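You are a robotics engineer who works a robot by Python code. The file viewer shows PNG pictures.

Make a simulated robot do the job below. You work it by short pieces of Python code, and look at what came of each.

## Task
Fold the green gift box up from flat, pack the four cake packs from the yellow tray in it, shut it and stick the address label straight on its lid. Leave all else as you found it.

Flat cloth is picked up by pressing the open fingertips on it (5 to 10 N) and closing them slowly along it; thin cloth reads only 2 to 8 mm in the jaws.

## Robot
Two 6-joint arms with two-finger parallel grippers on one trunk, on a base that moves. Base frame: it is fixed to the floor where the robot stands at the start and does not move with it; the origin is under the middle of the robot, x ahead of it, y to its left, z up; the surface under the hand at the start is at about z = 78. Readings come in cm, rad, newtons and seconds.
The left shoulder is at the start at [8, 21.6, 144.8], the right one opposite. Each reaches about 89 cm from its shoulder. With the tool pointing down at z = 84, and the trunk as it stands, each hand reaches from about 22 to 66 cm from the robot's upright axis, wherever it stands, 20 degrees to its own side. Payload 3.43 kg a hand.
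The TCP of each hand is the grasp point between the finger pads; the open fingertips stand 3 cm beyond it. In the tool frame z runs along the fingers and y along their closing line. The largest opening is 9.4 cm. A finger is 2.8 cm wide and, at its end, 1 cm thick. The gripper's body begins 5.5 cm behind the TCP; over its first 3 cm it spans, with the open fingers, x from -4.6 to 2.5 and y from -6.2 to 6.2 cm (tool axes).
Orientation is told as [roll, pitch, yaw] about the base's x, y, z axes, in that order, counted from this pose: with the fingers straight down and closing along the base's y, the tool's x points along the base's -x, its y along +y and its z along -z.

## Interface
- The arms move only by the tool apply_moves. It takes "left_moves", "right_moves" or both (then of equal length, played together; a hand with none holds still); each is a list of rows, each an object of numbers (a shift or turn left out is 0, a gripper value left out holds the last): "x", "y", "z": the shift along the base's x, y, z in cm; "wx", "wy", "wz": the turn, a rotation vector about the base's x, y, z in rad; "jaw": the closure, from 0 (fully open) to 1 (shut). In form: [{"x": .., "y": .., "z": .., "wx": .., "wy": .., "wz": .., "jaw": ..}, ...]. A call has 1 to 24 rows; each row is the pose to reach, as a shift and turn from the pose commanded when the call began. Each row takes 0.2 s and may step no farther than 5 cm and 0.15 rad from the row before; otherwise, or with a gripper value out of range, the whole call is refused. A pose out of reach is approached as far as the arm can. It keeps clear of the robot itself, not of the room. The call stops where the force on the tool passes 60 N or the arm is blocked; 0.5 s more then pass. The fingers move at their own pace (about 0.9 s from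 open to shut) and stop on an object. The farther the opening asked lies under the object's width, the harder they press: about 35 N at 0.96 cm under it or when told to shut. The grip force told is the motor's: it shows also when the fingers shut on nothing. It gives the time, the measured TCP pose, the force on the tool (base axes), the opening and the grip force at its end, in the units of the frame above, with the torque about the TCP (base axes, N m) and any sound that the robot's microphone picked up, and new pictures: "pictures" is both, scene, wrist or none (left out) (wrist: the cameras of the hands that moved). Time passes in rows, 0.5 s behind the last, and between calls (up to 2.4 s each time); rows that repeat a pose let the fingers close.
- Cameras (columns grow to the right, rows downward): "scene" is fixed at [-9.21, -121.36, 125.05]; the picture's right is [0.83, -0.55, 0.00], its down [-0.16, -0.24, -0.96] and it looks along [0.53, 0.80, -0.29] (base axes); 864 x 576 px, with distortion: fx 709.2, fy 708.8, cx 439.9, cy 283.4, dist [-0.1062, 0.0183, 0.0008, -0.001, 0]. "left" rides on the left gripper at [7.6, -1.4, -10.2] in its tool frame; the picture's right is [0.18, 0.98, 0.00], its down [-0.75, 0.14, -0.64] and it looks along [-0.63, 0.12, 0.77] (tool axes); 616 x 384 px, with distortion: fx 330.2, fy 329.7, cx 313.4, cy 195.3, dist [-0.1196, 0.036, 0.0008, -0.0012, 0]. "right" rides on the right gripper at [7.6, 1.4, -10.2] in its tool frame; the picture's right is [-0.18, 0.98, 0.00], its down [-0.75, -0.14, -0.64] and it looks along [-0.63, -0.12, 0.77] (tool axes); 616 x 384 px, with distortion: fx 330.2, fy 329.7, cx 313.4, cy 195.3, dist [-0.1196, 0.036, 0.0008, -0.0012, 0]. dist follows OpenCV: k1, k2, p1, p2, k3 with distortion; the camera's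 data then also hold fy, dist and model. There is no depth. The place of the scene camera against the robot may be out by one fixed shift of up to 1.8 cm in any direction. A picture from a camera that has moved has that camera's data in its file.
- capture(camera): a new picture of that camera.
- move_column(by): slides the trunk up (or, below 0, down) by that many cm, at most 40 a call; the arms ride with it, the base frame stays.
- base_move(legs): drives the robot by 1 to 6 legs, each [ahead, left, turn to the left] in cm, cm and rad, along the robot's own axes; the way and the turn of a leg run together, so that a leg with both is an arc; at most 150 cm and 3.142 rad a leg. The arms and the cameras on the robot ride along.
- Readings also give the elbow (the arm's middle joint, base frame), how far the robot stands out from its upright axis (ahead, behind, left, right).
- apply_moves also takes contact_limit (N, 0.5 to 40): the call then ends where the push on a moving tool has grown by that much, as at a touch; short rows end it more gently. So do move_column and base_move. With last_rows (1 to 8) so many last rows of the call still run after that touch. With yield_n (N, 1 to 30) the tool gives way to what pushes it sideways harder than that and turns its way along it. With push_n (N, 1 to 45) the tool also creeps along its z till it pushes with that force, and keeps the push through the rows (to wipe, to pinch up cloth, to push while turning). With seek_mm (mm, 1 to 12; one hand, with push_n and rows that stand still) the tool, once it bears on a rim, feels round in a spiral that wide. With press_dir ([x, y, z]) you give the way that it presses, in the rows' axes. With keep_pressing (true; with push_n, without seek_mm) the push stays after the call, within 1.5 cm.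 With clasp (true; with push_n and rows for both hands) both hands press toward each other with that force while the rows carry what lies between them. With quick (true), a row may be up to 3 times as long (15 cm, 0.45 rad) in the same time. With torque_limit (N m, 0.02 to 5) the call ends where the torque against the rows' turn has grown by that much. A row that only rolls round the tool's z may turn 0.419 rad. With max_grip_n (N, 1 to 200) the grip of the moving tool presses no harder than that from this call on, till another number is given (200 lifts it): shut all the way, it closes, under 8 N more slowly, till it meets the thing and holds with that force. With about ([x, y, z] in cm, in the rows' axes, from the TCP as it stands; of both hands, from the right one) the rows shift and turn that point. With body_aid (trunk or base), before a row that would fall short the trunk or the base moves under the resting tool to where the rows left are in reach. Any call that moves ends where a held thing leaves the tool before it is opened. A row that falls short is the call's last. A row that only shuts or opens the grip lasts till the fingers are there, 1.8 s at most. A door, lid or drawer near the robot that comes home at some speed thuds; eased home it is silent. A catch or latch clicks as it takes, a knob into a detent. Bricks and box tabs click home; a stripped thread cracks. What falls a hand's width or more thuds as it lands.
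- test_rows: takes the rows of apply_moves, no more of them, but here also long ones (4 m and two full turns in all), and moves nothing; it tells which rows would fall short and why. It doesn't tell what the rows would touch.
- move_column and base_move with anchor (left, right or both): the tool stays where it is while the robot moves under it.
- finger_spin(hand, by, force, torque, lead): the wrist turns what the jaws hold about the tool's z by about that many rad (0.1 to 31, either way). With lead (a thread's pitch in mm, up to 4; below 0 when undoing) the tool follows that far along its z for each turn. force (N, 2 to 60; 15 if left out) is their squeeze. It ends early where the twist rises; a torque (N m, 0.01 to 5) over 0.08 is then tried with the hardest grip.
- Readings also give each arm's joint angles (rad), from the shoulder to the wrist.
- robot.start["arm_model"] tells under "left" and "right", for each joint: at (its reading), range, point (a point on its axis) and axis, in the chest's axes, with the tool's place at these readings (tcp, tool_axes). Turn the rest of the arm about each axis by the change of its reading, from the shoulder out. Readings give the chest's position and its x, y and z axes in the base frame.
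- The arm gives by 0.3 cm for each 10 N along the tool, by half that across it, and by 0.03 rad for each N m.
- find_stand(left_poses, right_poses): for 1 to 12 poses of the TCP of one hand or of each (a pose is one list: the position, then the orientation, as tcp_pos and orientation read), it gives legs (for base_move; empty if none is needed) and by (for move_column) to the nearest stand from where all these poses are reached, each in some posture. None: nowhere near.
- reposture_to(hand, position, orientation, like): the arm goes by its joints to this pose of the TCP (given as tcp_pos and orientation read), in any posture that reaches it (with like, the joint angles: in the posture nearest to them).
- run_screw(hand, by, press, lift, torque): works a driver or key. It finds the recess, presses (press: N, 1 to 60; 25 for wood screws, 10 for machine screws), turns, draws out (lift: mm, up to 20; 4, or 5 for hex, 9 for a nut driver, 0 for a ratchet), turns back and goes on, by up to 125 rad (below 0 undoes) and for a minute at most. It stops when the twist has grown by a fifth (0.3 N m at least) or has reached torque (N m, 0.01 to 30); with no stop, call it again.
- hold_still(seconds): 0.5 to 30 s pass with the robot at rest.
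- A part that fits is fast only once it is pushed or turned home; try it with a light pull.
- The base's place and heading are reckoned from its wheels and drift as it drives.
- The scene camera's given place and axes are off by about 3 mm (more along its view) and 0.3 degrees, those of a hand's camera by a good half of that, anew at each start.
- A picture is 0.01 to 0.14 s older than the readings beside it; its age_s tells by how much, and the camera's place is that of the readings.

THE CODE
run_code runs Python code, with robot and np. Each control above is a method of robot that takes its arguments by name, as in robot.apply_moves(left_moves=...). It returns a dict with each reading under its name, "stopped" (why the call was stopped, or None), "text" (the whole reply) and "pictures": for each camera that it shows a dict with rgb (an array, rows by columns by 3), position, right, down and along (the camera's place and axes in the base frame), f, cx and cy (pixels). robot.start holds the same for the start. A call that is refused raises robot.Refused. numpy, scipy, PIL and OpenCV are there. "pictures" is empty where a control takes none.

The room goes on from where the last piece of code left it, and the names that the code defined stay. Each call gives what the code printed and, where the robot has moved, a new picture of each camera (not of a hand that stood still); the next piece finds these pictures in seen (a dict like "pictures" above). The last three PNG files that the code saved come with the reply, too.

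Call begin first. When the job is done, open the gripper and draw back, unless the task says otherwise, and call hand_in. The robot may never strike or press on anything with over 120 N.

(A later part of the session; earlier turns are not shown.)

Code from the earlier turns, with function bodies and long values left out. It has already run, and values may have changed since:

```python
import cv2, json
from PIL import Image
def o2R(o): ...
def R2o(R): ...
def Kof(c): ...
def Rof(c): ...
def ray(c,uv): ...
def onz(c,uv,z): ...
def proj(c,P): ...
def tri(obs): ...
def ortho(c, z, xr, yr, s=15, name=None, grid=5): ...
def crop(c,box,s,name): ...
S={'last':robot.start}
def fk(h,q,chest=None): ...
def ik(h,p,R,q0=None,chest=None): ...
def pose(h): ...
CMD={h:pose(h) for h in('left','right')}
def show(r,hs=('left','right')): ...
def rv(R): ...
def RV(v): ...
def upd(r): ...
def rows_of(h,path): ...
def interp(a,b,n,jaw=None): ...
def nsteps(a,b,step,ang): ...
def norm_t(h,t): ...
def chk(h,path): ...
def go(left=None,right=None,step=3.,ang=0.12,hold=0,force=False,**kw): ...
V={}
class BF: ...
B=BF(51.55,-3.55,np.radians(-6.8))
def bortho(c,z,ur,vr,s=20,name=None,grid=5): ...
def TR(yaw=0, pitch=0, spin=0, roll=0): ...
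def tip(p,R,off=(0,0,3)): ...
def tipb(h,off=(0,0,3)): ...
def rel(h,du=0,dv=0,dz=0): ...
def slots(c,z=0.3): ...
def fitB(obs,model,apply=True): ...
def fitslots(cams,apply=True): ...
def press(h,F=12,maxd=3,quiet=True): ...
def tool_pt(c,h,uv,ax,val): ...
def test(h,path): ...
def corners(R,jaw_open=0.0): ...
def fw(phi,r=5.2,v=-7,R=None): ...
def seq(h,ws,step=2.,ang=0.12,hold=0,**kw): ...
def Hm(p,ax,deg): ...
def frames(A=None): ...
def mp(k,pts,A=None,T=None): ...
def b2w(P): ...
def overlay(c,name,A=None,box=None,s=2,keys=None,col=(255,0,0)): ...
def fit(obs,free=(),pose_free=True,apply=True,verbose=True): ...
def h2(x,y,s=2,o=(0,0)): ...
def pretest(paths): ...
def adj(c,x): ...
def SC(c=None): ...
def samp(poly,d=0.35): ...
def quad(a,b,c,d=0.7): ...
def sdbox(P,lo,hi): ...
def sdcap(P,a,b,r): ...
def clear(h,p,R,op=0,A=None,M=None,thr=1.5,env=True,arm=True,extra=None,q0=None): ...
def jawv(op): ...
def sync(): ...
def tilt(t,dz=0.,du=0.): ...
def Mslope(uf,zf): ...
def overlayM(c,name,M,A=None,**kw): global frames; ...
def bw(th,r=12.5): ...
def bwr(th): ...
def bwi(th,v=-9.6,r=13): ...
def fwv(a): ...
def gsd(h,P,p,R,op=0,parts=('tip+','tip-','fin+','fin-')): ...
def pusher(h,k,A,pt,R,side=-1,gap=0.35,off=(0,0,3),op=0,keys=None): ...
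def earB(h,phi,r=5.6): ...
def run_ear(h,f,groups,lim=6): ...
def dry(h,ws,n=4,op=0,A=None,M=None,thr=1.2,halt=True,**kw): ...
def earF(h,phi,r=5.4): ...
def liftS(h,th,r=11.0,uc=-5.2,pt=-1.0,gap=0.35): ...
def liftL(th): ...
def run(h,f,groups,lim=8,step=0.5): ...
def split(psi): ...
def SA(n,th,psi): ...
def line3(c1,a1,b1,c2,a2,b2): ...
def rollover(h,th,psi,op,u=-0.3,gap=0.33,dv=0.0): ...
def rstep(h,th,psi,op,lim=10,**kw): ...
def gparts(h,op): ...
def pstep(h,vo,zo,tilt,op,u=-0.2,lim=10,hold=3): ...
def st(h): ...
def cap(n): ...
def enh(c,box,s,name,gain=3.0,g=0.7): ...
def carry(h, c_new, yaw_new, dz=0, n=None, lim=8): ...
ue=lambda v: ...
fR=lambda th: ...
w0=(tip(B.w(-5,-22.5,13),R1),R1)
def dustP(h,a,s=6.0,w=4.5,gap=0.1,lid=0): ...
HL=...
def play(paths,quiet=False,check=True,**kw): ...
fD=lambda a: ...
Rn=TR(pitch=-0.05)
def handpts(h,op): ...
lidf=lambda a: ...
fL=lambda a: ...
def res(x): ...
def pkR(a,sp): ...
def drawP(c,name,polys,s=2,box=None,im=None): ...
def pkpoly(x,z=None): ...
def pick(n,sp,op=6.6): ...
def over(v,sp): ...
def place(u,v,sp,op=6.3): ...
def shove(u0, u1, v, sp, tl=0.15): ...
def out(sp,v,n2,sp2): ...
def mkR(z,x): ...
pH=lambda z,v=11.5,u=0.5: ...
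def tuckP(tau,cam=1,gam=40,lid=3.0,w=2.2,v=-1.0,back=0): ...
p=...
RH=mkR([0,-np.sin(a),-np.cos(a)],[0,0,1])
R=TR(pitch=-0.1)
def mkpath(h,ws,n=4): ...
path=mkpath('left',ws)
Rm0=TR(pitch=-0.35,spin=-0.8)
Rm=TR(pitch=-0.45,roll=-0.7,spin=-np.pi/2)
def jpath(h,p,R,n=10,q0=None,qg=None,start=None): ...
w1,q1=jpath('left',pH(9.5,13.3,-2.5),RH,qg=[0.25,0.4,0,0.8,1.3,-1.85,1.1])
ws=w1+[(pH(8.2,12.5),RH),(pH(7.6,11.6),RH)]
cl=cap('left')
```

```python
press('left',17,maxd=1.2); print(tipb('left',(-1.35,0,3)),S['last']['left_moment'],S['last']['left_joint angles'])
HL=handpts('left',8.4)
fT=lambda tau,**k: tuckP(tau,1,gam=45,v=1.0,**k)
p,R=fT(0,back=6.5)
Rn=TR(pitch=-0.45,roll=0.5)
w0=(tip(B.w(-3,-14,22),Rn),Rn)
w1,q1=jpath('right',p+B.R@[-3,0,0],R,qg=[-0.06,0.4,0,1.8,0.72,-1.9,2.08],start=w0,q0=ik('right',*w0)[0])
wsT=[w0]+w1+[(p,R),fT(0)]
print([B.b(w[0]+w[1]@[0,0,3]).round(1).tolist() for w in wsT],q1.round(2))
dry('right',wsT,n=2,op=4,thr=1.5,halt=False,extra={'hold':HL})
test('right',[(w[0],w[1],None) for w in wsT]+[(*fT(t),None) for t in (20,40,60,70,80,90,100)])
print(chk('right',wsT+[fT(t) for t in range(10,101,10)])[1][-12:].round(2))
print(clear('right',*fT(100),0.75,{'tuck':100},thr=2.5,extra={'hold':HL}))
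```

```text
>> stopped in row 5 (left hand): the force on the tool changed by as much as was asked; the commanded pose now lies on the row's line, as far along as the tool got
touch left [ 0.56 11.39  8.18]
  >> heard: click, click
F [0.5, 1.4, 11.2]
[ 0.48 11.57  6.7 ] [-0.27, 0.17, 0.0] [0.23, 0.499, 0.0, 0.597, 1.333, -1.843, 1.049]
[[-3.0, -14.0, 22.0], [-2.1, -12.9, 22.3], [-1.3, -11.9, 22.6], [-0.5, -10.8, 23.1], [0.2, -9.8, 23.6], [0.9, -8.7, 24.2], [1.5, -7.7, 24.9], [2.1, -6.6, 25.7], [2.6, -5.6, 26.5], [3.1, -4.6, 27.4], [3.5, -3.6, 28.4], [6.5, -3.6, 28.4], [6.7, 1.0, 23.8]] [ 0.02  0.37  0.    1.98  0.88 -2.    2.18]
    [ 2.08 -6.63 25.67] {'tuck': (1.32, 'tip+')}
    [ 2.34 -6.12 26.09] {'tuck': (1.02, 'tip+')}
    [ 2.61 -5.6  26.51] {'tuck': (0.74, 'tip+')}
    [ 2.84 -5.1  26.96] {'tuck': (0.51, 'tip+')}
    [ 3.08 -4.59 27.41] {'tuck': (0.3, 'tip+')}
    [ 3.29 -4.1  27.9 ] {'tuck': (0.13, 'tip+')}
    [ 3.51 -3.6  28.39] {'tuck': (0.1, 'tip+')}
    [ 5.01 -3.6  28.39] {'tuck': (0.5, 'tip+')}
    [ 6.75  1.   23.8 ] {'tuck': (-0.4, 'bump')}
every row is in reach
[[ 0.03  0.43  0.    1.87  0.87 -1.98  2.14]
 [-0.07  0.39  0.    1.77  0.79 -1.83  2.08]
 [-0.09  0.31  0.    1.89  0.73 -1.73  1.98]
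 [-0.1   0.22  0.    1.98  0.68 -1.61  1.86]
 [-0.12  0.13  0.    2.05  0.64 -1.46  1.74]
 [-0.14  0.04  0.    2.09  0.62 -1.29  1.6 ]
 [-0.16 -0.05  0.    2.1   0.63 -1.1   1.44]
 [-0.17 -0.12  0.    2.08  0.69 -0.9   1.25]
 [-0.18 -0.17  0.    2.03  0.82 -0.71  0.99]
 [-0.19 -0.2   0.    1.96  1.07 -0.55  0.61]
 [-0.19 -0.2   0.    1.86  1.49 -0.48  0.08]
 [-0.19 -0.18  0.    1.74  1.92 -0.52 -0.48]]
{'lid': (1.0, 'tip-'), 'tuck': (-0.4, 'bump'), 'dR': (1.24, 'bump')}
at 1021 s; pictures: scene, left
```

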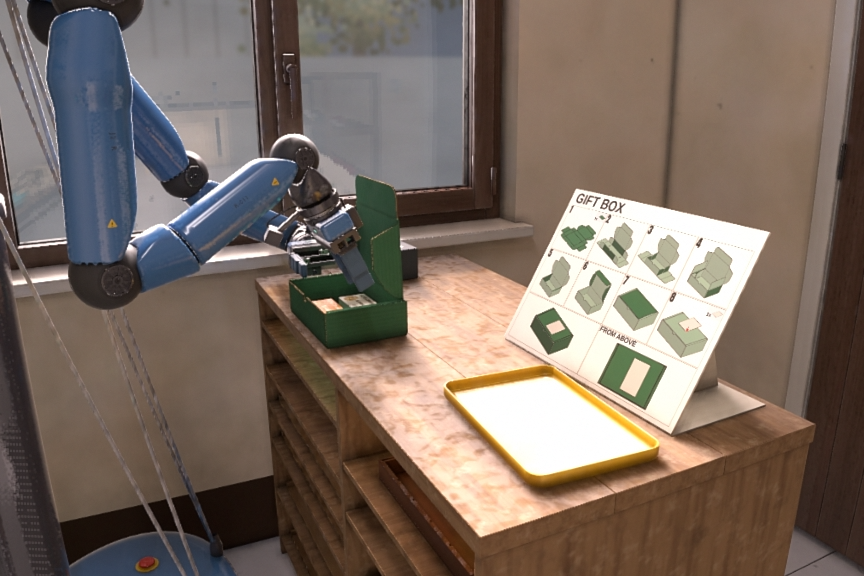

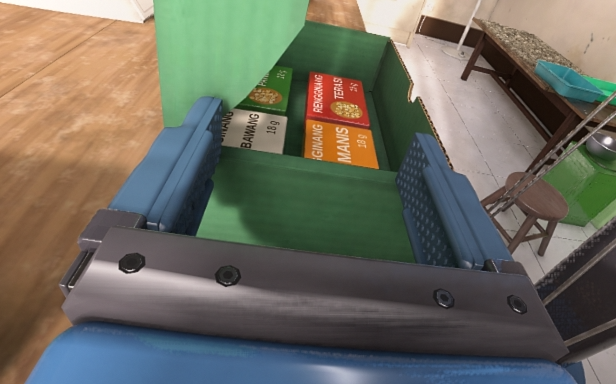

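```python
V['pressed']=cap('left')
r=go(left=(rel('left',dz=0.3),),hold=2,quiet=True); print(tipb('left',(-1.35,0,3)),r['left_mean force'])
r=go(left=(rel('left',dz=0.8),),hold=2,quiet=True); print(tipb('left',(-1.35,0,3)),r['left_mean force'])
r=upd(robot.hold_still(seconds=8)); print([l for l in r['text'].split('\n') if 'heard' in l])
V['unpressed']=cap('left')
for i in range(7):
    r=go(left=(rel('left',dz=-0.16 if i else -0.2),),hold=2,quiet=True); print(tipb('left',(-1.35,0,3)),r['left_mean force'])
```

```text
[ 0.44 11.55  6.72] [0.28, 0.96, 6.52]
[ 0.49 11.26  7.32] [0.13, 0.13, 0.38]
[]
[ 0.45 11.42  7.15] [-0.06, 0.06, -0.17]
[ 0.54 11.34  7.  ] [0.29, 0.31, 0.08]
[ 0.57 11.43  6.85] [-0.1, -0.27, -0.05]
[ 0.53 11.36  6.85] [0.25, 0.41, 3.62]
  >> heard: click, click
[ 0.54 11.47  6.71] [0.17, 1.05, 5.24]
[ 0.54 11.47  6.69] [0.24, 1.58, 7.89]
[ 0.64 11.4   6.66] [0.31, 2.22, 13.5]
at 1036 s; pictures: scene
```

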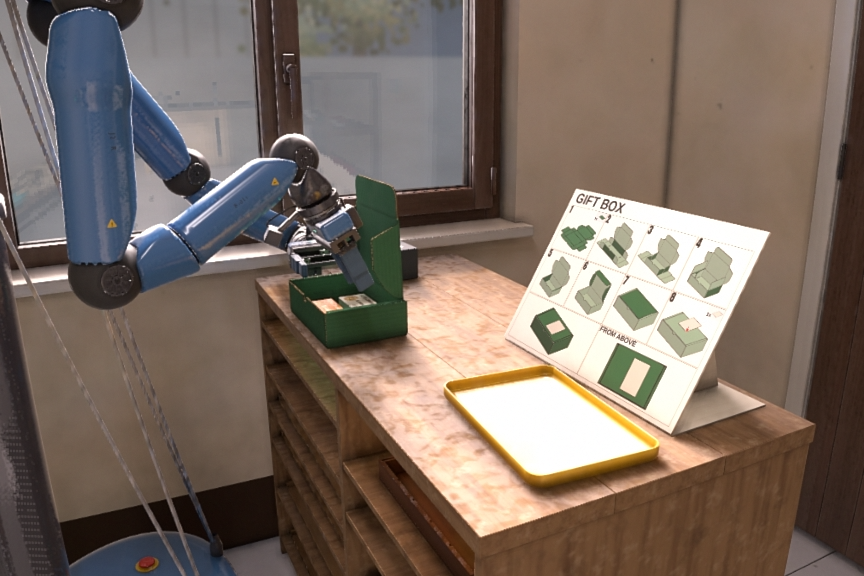

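```python
def heard(r): return [l for l in r['text'].split('\n') if 'heard' in l]
r=go(left=(rel('left',dz=-0.15),),hold=2,quiet=True); print(tipb('left',(-1.35,0,3)),r['left_mean force'])
for i in range(3):
    r=upd(robot.hold_still(seconds=30)); print(tipb('left',(-1.35,0,3)),r['left_mean force'] if 'left_mean force' in r else r['left_contact_force'],heard(r))
def cycle(h,off,up=1.25,n=8,d=0.13,wait=4,fmax=11):
    r=go(**{h:(rel(h,dz=up),)},step=0.3,hold=2,quiet=True); print('up',tipb(h,off),r[h+'_mean force'])
    r=upd(robot.hold_still(seconds=wait)); print(heard(r))
    for i in range(n):
        r=go(**{h:(rel(h,dz=-d),)},hold=2,quiet=True); print(tipb(h,off),r[h+'_mean force'])
        if r[h+'_mean force'][2]>fmax: break
cycle('left',(-1.35,0,3),up=1.15,n=10)
```

```text
>> heard: click, click
[ 0.58 11.51  6.51] [-0.18, 2.29, 12.65]
[ 0.59 11.49  6.51] [-0.01, 1.33, 11.97] []
[ 0.59 11.48  6.51] [0.07, 1.05, 11.9] []
[ 0.59 11.48  6.51] [0.15, 0.85, 11.9] []
up [ 0.51 11.29  7.28] [-0.42, 0.12, -0.17]
[]
[ 0.67 11.45  7.14] [-0.04, -0.18, 0.11]
[ 0.6  11.27  7.07] [-0.41, -0.31, -0.32]
[ 0.68 11.39  6.84] [-0.09, 0.37, -0.11]
[ 0.62 11.4   6.71] [0.28, -0.08, -0.2]
[ 0.53 11.32  6.57] [0.24, 0.5, 0.99]
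[ 0.53 11.42  6.54] [0.24, 0.47, 2.86]
[ 0.54 11.46  6.52] [-0.05, 0.99, 9.17]
[ 0.52 11.44  6.52] [0.76, 1.07, 11.4]
at 1137 s; pictures: scene
```

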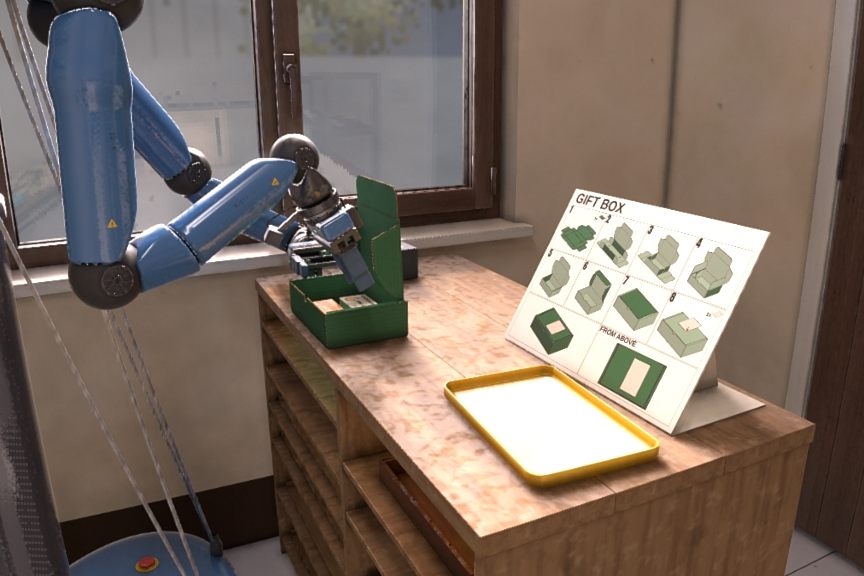

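```python
a=np.radians(85); RHr=mkR([0,np.sin(a),-np.cos(a)],[0,0,1])
pHr=lambda z,v=11.5,u=0.5: tip(B.w(u,-v,z),RHr,(-1.35,0,3))
R=TR(pitch=-0.3)
w0=(tip(B.w(-5,-24,13),R),R,jawv(8.4))
w1,q1=jpath('right',pHr(10,14.5,-2.5),RHr,qg=[0.25,0.2,0,1.0,1.3,-1.85,1.1],start=w0,q0=ik('right',*w0[:2])[0])
ws=[w0]+w1+[(pHr(8.2,12.5),RHr),(pHr(7.5,11.45),RHr)]
print([B.b(w[0]+w[1]@[0,0,3]).round(1).tolist() for w in ws],q1.round(2))
dry('right',ws,n=2,op=8.4,thr=1.0,halt=True)
seq('right',ws[:-1],quiet=True,hold=1,contact_limit=6); st('right')
seq('right',ws[-1:],step=0.5,quiet=True,hold=2,contact_limit=3); print(tipb('right',(-1.35,0,3)))
cr=cap('right');overlay(cr,'a.png')
```

```text
[[-5.0, -24.0, 13.0], [-4.9, -22.0, 10.5], [-4.9, -20.1, 8.6], [-5.1, -18.4, 7.2], [-5.2, -16.7, 6.4], [-5.2, -15.3, 6.2], [-5.1, -14.3, 6.5], [-4.7, -13.6, 7.2], [-4.2, -13.3, 8.3], [-3.4, -13.6, 9.7], [-2.5, -14.4, 11.3], [0.5, -12.4, 9.5], [0.5, -11.3, 8.8]] [ 0.48  0.12  0.    1.28  1.42 -1.91  1.36]
    [  0.5  -11.86   9.19] {'dR': (0.81, 'tip+')}
    [  0.5  -11.33   8.84] {'oR': (0.91, 'tip+'), 'sR': (0.88, 'tip+'), 'iR': (0.91, 'tip-'), 'dR': (0.29, 'tip+')}
op 8.38 g 0.1 F [0.39 0.15 0.1 ] M [0.01 0.   0.  ] hold [ 0.94  1.42 12.5 ] out [ -3.51 -12.08   9.31] 
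[  0.58 -11.35   7.52]
at 1151 s; pictures: scene, right, a.png
```

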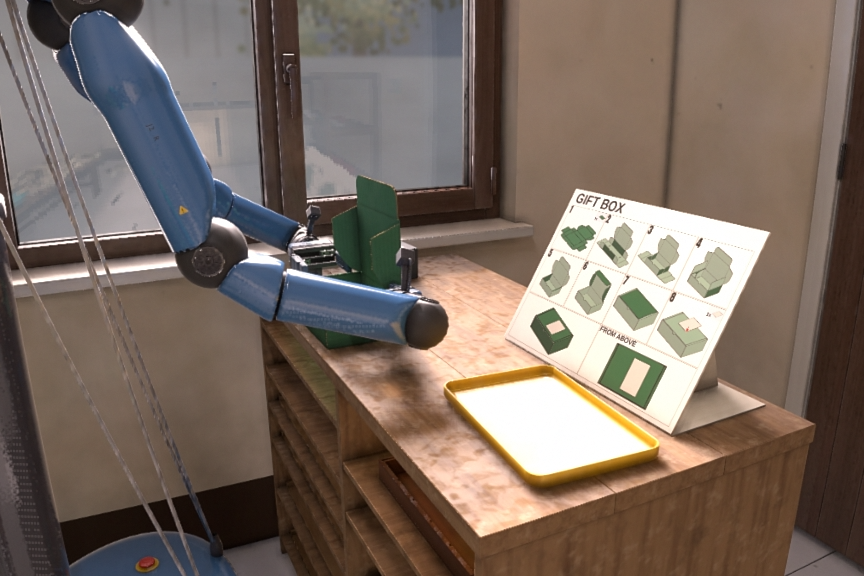

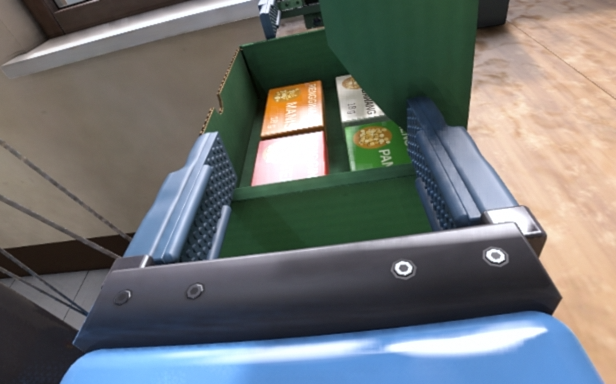

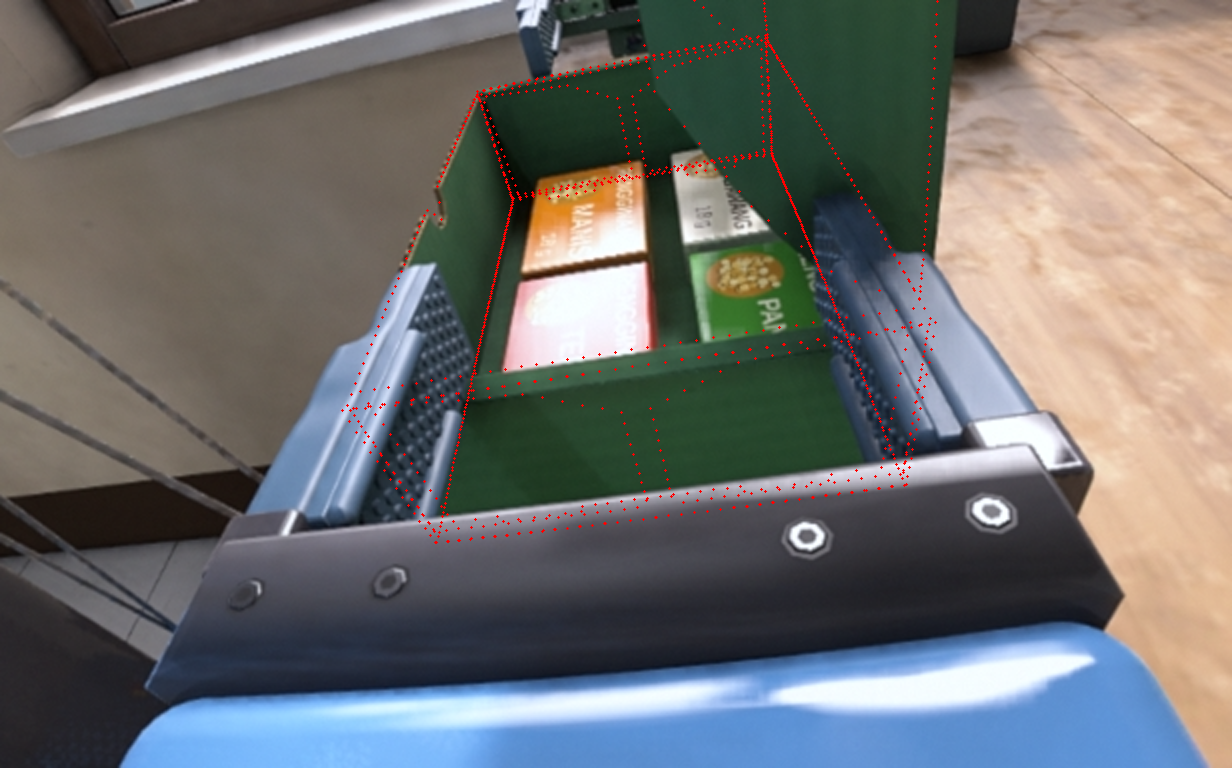

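```python
off=(-1.35,0,3)
go(right=(rel('right',dv=-0.05,dz=-0.35),),hold=1,quiet=True)
for i in range(13):
    r=go(right=(rel('right',dz=-0.13),),hold=2,quiet=True); print(tipb('right',off),r['right_mean force'],r['right_moment'])
    if r['right_mean force'][2]>21: break
```

```text
[  0.6  -11.52   7.  ] [0.02, -0.77, 0.68] [0.03, -0.01, -0.04]
[  0.46 -11.49   6.87] [-0.1, -0.66, 2.45] [0.08, -0.05, -0.05]
  >> heard: click, click
[  0.45 -11.46   6.83] [-0.62, -1.45, 5.63] [0.15, -0.03, -0.03]
[  0.66 -11.53   6.81] [0.18, -1.08, 8.63] [0.24, 0.02, -0.06]
[  0.66 -11.51   6.79] [-0.58, -1.4, 10.91] [0.32, 0.0, -0.08]
[  0.66 -11.49   6.79] [-0.11, -0.59, 13.95] [0.42, 0.04, -0.05]
[  0.58 -11.3    6.72] [-0.03, -1.14, 17.97] [0.54, 0.08, -0.07]
[  0.57 -11.29   6.69] [-0.42, -0.84, 19.2] [0.54, 0.1, -0.05]
[  0.58 -11.28   6.68] [-0.66, -0.55, 23.8] [0.63, 0.19, -0.07]
at 1157 s; pictures: scene, right
```

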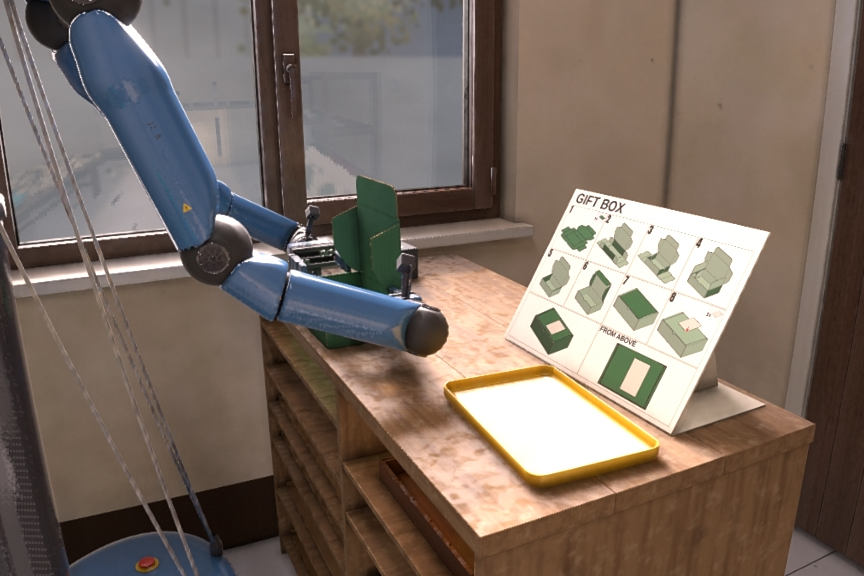

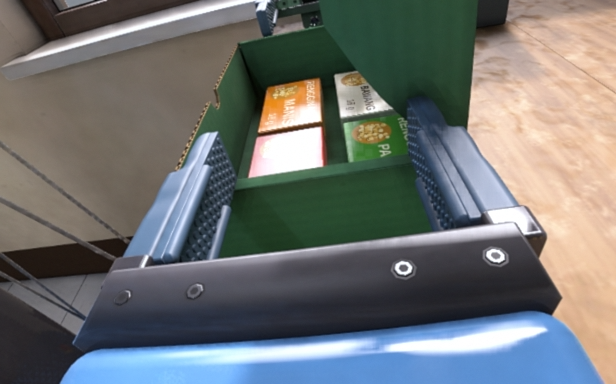

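```python
cycle('right',off,up=1.45,n=9,fmax=9)
r=go(right=(rel('right',dz=1.5),),step=0.4,hold=1,quiet=True)
R=TR(pitch=-0.05)
w0=(pHr(11.5,14.5,-2.5),RHr)
w1,q1=jpath('right',tip(B.w(-5.5,-17,12),R),R,qg=[0,0,0,1.9,0,-1.9,0],start=w0,q0=ik('right',*w0)[0])
ws=[w0]+w1+[(tip(B.w(-4,-9.6,9),R),R)]
print([B.b(w[0]+w[1]@[0,0,3]).round(1).tolist() for w in ws],q1.round(2))
dry('right',ws,n=2,op=8.4,thr=1.0,halt=True)
```

```text
up [  0.49 -11.42   7.21] [0.07, -0.76, -0.8]
[]
[  0.44 -11.43   7.09] [0.0, -1.03, 0.83]
[  0.52 -11.53   7.06] [-0.05, -1.66, 1.15]
[  0.43 -11.39   6.87] [0.12, -0.99, 0.64]
[  0.46 -11.41   6.93] [-0.19, -0.24, 0.02]
[  0.44 -11.47   6.7 ] [-1.15, -0.66, 1.9]
[  0.44 -11.48   6.69] [0.63, 0.33, 7.5]
[  0.45 -11.47   6.67] [-0.61, -0.92, 10.81]
Traceback (most recent call last):
  File "code164", line 5, in <module>
    w1,q1=jpath('right',tip(B.w(-5.5,-17,12),R),R,qg=[0,0,0,1.9,0,-1.9,0],start=w0,q0=ik('right',*w0)[0])
          ~~~~~^^^^^^^^^^^^^^^^^^^^^^^^^^^^^^^^^^^^^^^^^^^^^^^^^^^^^^^^^^^^^^^^^^^^^^^^^^^^^^^^^^^^^^^^^^
  File "code157", line 3, in jpath
    qa,_=ik(h,s[0],s[1],q0); qb,e=ik(h,p,R,qa if qg is None else np.array(qg,float)); assert e<0.2,(e,qb)
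                                                                                             ^^^^^
AssertionError: (np.float64(1.401935848618318), array([-0.1 , -0.03,  0.  ,  2.14, -0.01, -2.01,  0.21]))
at 1169 s; pictures: scene, right
```

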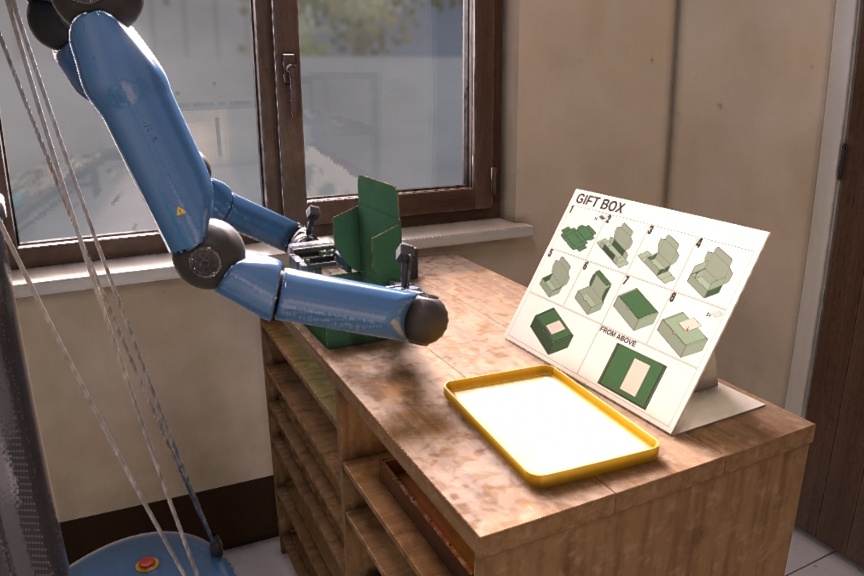

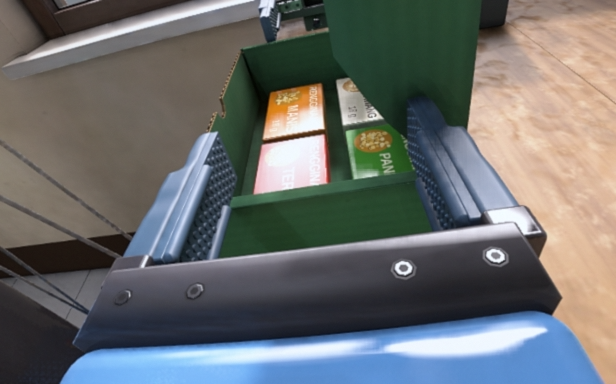

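```python
seq('right',[(pHr(7.2,11.18),RHr)],step=0.4,quiet=True,hold=2,contact_limit=3); print(tipb('right',off))
go(right=(rel('right',dz=-0.25),),hold=1,quiet=True)
for i in range(10):
    r=go(right=(rel('right',dz=-0.15),),hold=2,quiet=True); print(tipb('right',off),r['right_mean force'],r['right_moment'])
    if r['right_mean force'][2]>21: break
r=go(right=(rel('right',dz=2.0),),step=0.4,hold=1,quiet=True)
```

```text
[  0.38 -11.38   7.14]
[  0.43 -11.12   6.63] [0.19, -1.87, 2.57] [0.05, -0.06, -0.04]
[  0.42 -11.12   6.63] [-1.15, -1.89, 5.25] [0.12, -0.08, -0.08]
[  0.43 -11.11   6.61] [-0.98, -1.34, 10.52] [0.27, 0.05, -0.07]
[  0.46 -11.24   6.63] [-1.7, -0.54, 13.65] [0.36, 0.07, -0.06]
[  0.47 -11.18   6.63] [-2.54, -1.75, 16.54] [0.43, 0.09, -0.08]
[  0.47 -11.19   6.62] [-1.49, -1.4, 21.91] [0.54, 0.14, -0.07]
at 1176 s; pictures: scene, right
```

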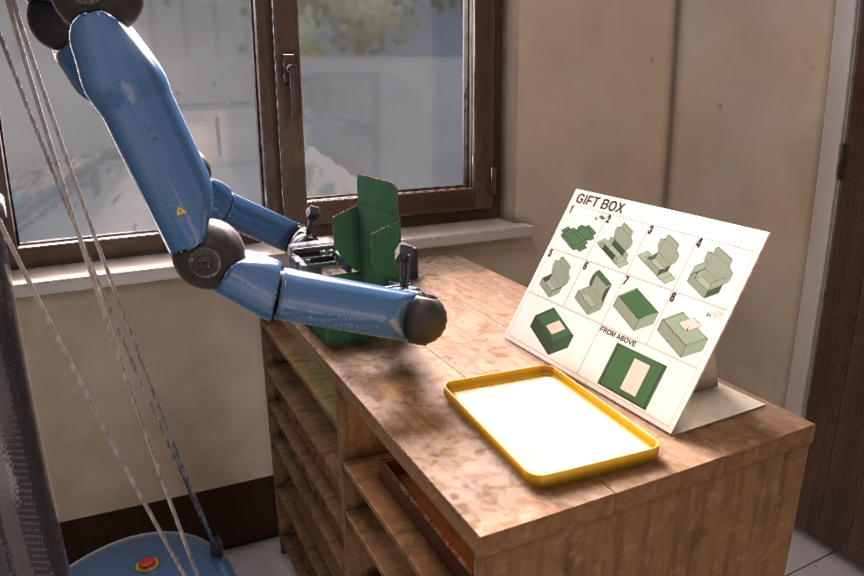

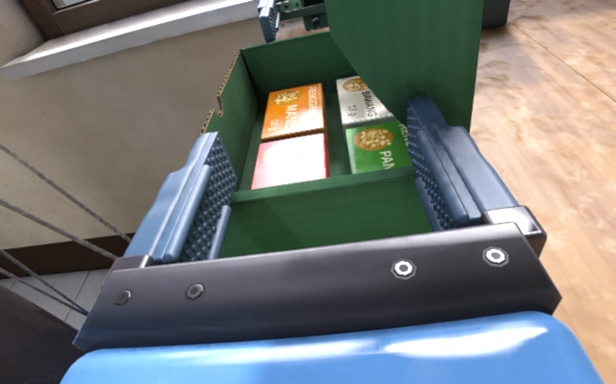

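```python
R=TR(pitch=-0.2)
w0=(pHr(11.5,14.5,-2.5),RHr)
w1,q1=jpath('right',tip(B.w(-4.5,-18,11),R),R,qg=[0,0,0,1.9,0,-1.9,0],start=w0,q0=ik('right',*w0)[0])
R1=TR(pitch=-0.05)
ws=[w0]+w1+[(tip(B.w(-3.6,-9.6,8.3),R),R),(tip(B.w(-3.6,-9.6,3.6),R1),R1)]
print([B.b(w[0]+w[1]@[0,0,3]).round(1).tolist() for w in ws],q1.round(2))
dry('right',ws,n=2,op=8.4,thr=1.0,halt=True)
seq('right',ws,quiet=True,hold=3,contact_limit=4,step=1.5); st('right')
c1=cap('right'); crop(c1,(180,0,400,240),4,'a.png')
```

```text
[[-2.5, -14.4, 12.8], [-3.5, -12.9, 11.0], [-4.4, -12.1, 9.3], [-5.1, -11.7, 7.9], [-5.6, -11.9, 6.8], [-5.8, -12.4, 6.2], [-5.7, -13.3, 6.1], [-5.5, -14.3, 6.5], [-5.2, -15.5, 7.5], [-4.8, -16.7, 9.0], [-4.5, -18.0, 11.0], [-3.6, -9.6, 8.3], [-3.6, -9.6, 3.6]] [-0.09 -0.07  0.    2.17 -0.04 -1.9   0.19]
    [ -5.77 -12.85   6.15] {'sR': (0.93, 'tip+'), 'iR': (0.93, 'tip+')}
    [ -5.75 -13.26   6.09] {'sR': (0.84, 'tip+'), 'iR': (0.84, 'tip+')}
    [ -5.65 -13.78   6.29] {'sR': (0.89, 'tip+'), 'iR': (0.89, 'tip+')}
op 8.38 g 0.1 F [ 0.19 -0.16 -0.07] M [0.01 0.02 0.  ] hold [-0.2   0.31 11.34] out [ -3.61 -13.69   3.51]
at 1191 s; pictures: scene, right, a.png
```

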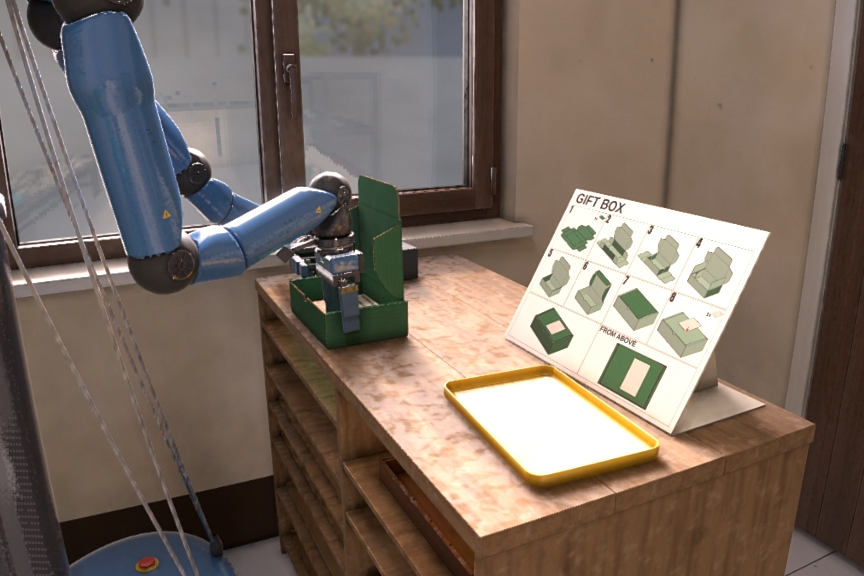

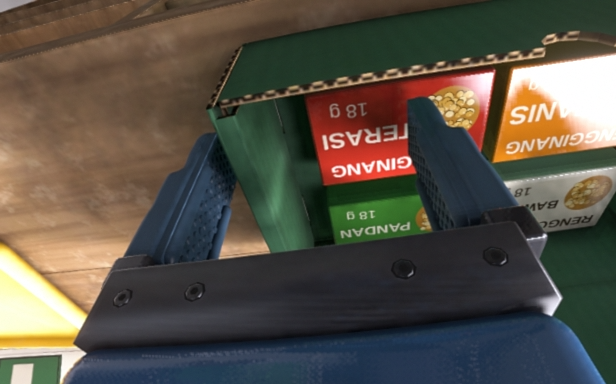

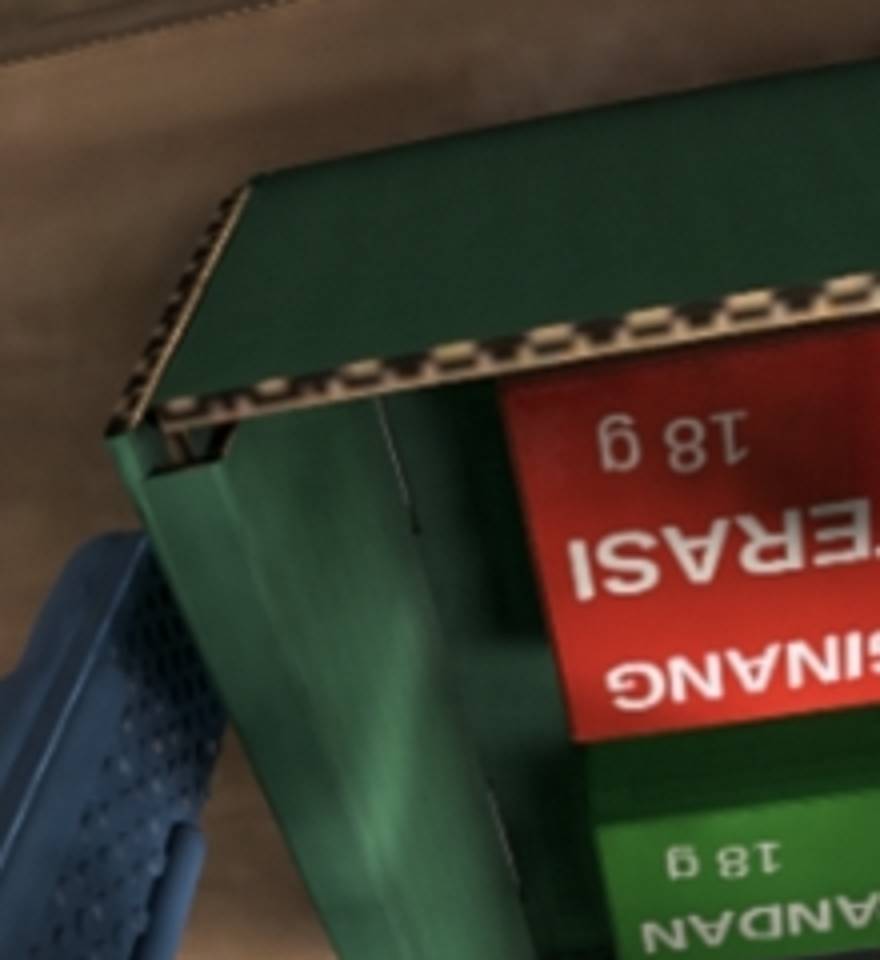

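```python
R=TR(pitch=-0.15)
ws=[(tip(B.w(-3.6,-9.6,8.3),R),R),(tip(B.w(-2.5,2.5,8.3),R),R),(tip(B.w(-1,2.5,4.5),TR(pitch=-0.05)),TR(pitch=-0.05))]
HL=handpts('left',8.4)
dry('right',ws,n=4,op=8.4,thr=1.0,halt=True,extra={'hold':HL})
seq('right',ws,quiet=True,hold=3,contact_limit=4,step=1.5); st('right')
c1=cap('right'); crop(enh(c1) if False else c1,(400,0,616,220),4,'a.png')
```

```text
op 8.38 g 0.1 F [ 0.03  0.2  -0.19] M [ 0.   -0.02  0.03] hold [-0.3  -0.1  11.66] out [-1.08 -1.55  4.27]
at 1200 s; pictures: scene, right, a.png
```

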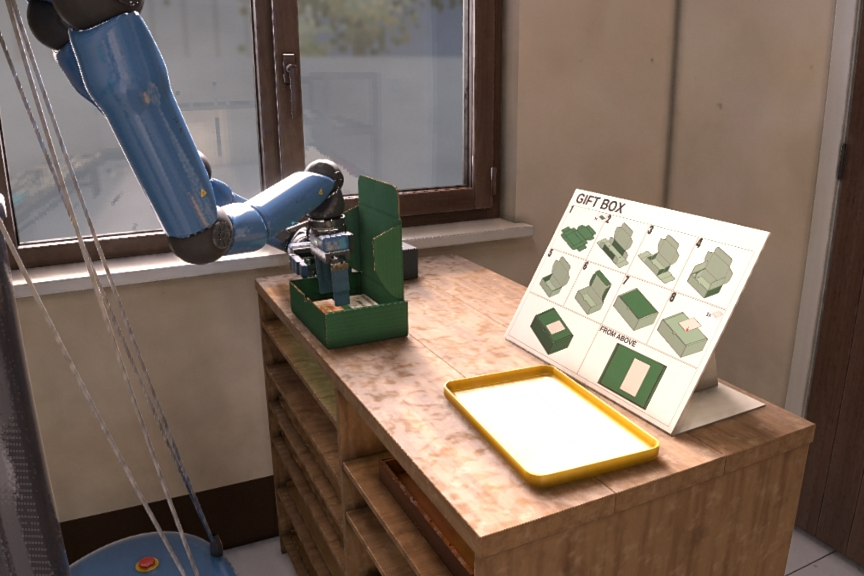

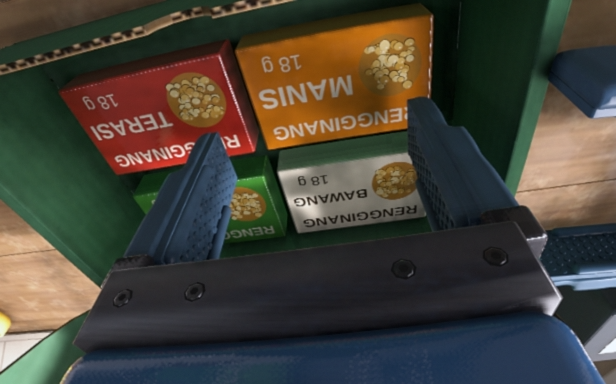

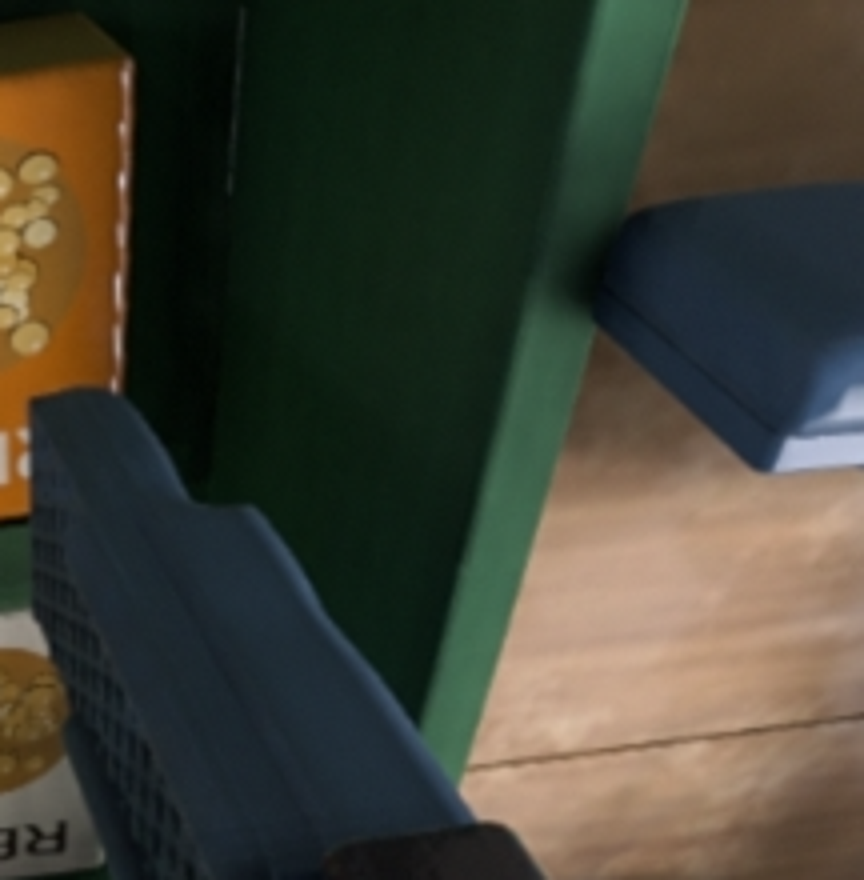

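```python
r=go(left=(rel('left',dz=1.2),),step=0.3,hold=2,quiet=True); print(tipb('left',off))
r=go(left=(rel('left',dv=-0.32),),step=0.3,hold=2,quiet=True); print(tipb('left',off))
c0=cap('right')
for i in range(12):
    r=go(left=(rel('left',dz=-0.14),),hold=2,quiet=True); print(tipb('left',off),r['left_mean force'],r['left_moment'])
    if r['left_mean force'][2]>19: break
c1=cap('right')
Image.fromarray(np.hstack([cv2.resize(np.ascontiguousarray(c['rgb'][0:220,440:616]),None,fx=3.5,fy=3.5,interpolation=cv2.INTER_CUBIC) for c in (c0,c1)])).save('a.png')
```

```text
[ 0.66 11.22  7.46]
[ 0.46 11.    7.36]
[ 0.59 10.93  7.25] [-0.19, 0.07, -0.52] [-0.01, -0.02, 0.04]
[ 0.51 11.17  6.94] [-0.1, 0.2, -0.15] [-0.03, 0.03, 0.03]
[ 0.51 11.14  6.91] [0.2, -0.08, 0.08] [0.0, 0.03, 0.02]
[ 0.51 11.04  6.85] [-0.18, 0.47, 1.57] [-0.04, 0.05, 0.02]
[ 0.5  11.07  6.83] [0.27, 0.33, 4.03] [-0.12, 0.07, 0.02]
[ 0.55 11.19  6.74] [-0.06, 1.22, 6.5] [-0.2, 0.11, -0.02]
[ 0.53 11.19  6.72] [-0.1, 1.56, 8.95] [-0.21, 0.14, -0.03]
[ 0.62 11.12  6.58] [-0.02, 1.88, 9.11] [-0.17, 0.2, -0.03]
[ 0.61 11.12  6.57] [0.24, 1.23, 11.3] [-0.3, 0.18, 0.02]
[ 0.61 11.14  6.57] [1.16, 0.11, 14.16] [-0.32, 0.24, -0.02]
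[ 0.6  11.14  6.57] [0.97, 1.01, 18.84] [-0.49, 0.3, -0.01]
[ 0.6  11.15  6.56] [-0.59, 0.59, 22.04] [-0.55, 0.36, 0.03]
at 1211 s; pictures: scene, a.png
```

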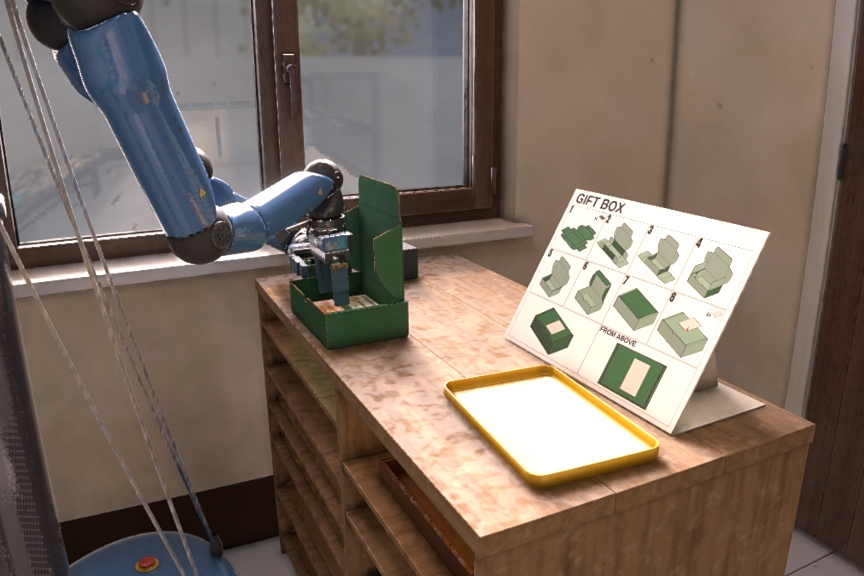

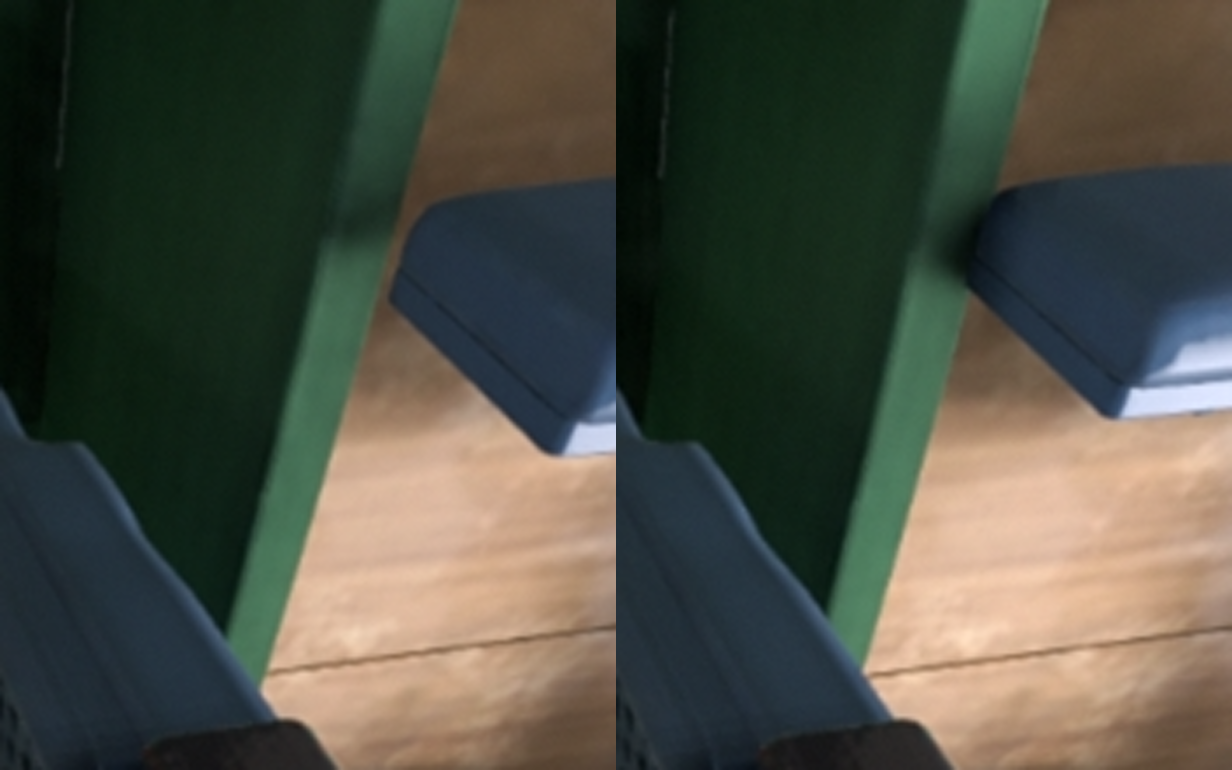

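```python
r=go(left=(rel('left',dz=2.0),),step=0.4,hold=2,quiet=True); print(tipb('left',off))
R=TR(pitch=-0.2)
seq('right',[(tip(B.w(-4,0,9),R),R),(tip(B.w(-7,-1,12),TR(pitch=-0.35)),TR(pitch=-0.35))],quiet=True,hold=3)
cr=cap('right');overlay(cr,'a.png',keys=['bot','F','Bk','oL','oR','sL','sR','lid','dL','dR']);cl=cap('left');overlay(cl,'b.png',keys=['bot','F','Bk','oL','oR','sL','sR','lid','dL','dR']);cs=SC();overlay(cs,'c.png',box=(240,160,480,400),s=4,keys=['bot','F','Bk','oL','oR','lid','dL','dR','tuck'])
```

```text
[ 0.46 10.81  7.68]
at 1215 s; pictures: scene, right, left, a.png, b.png, c.png
```

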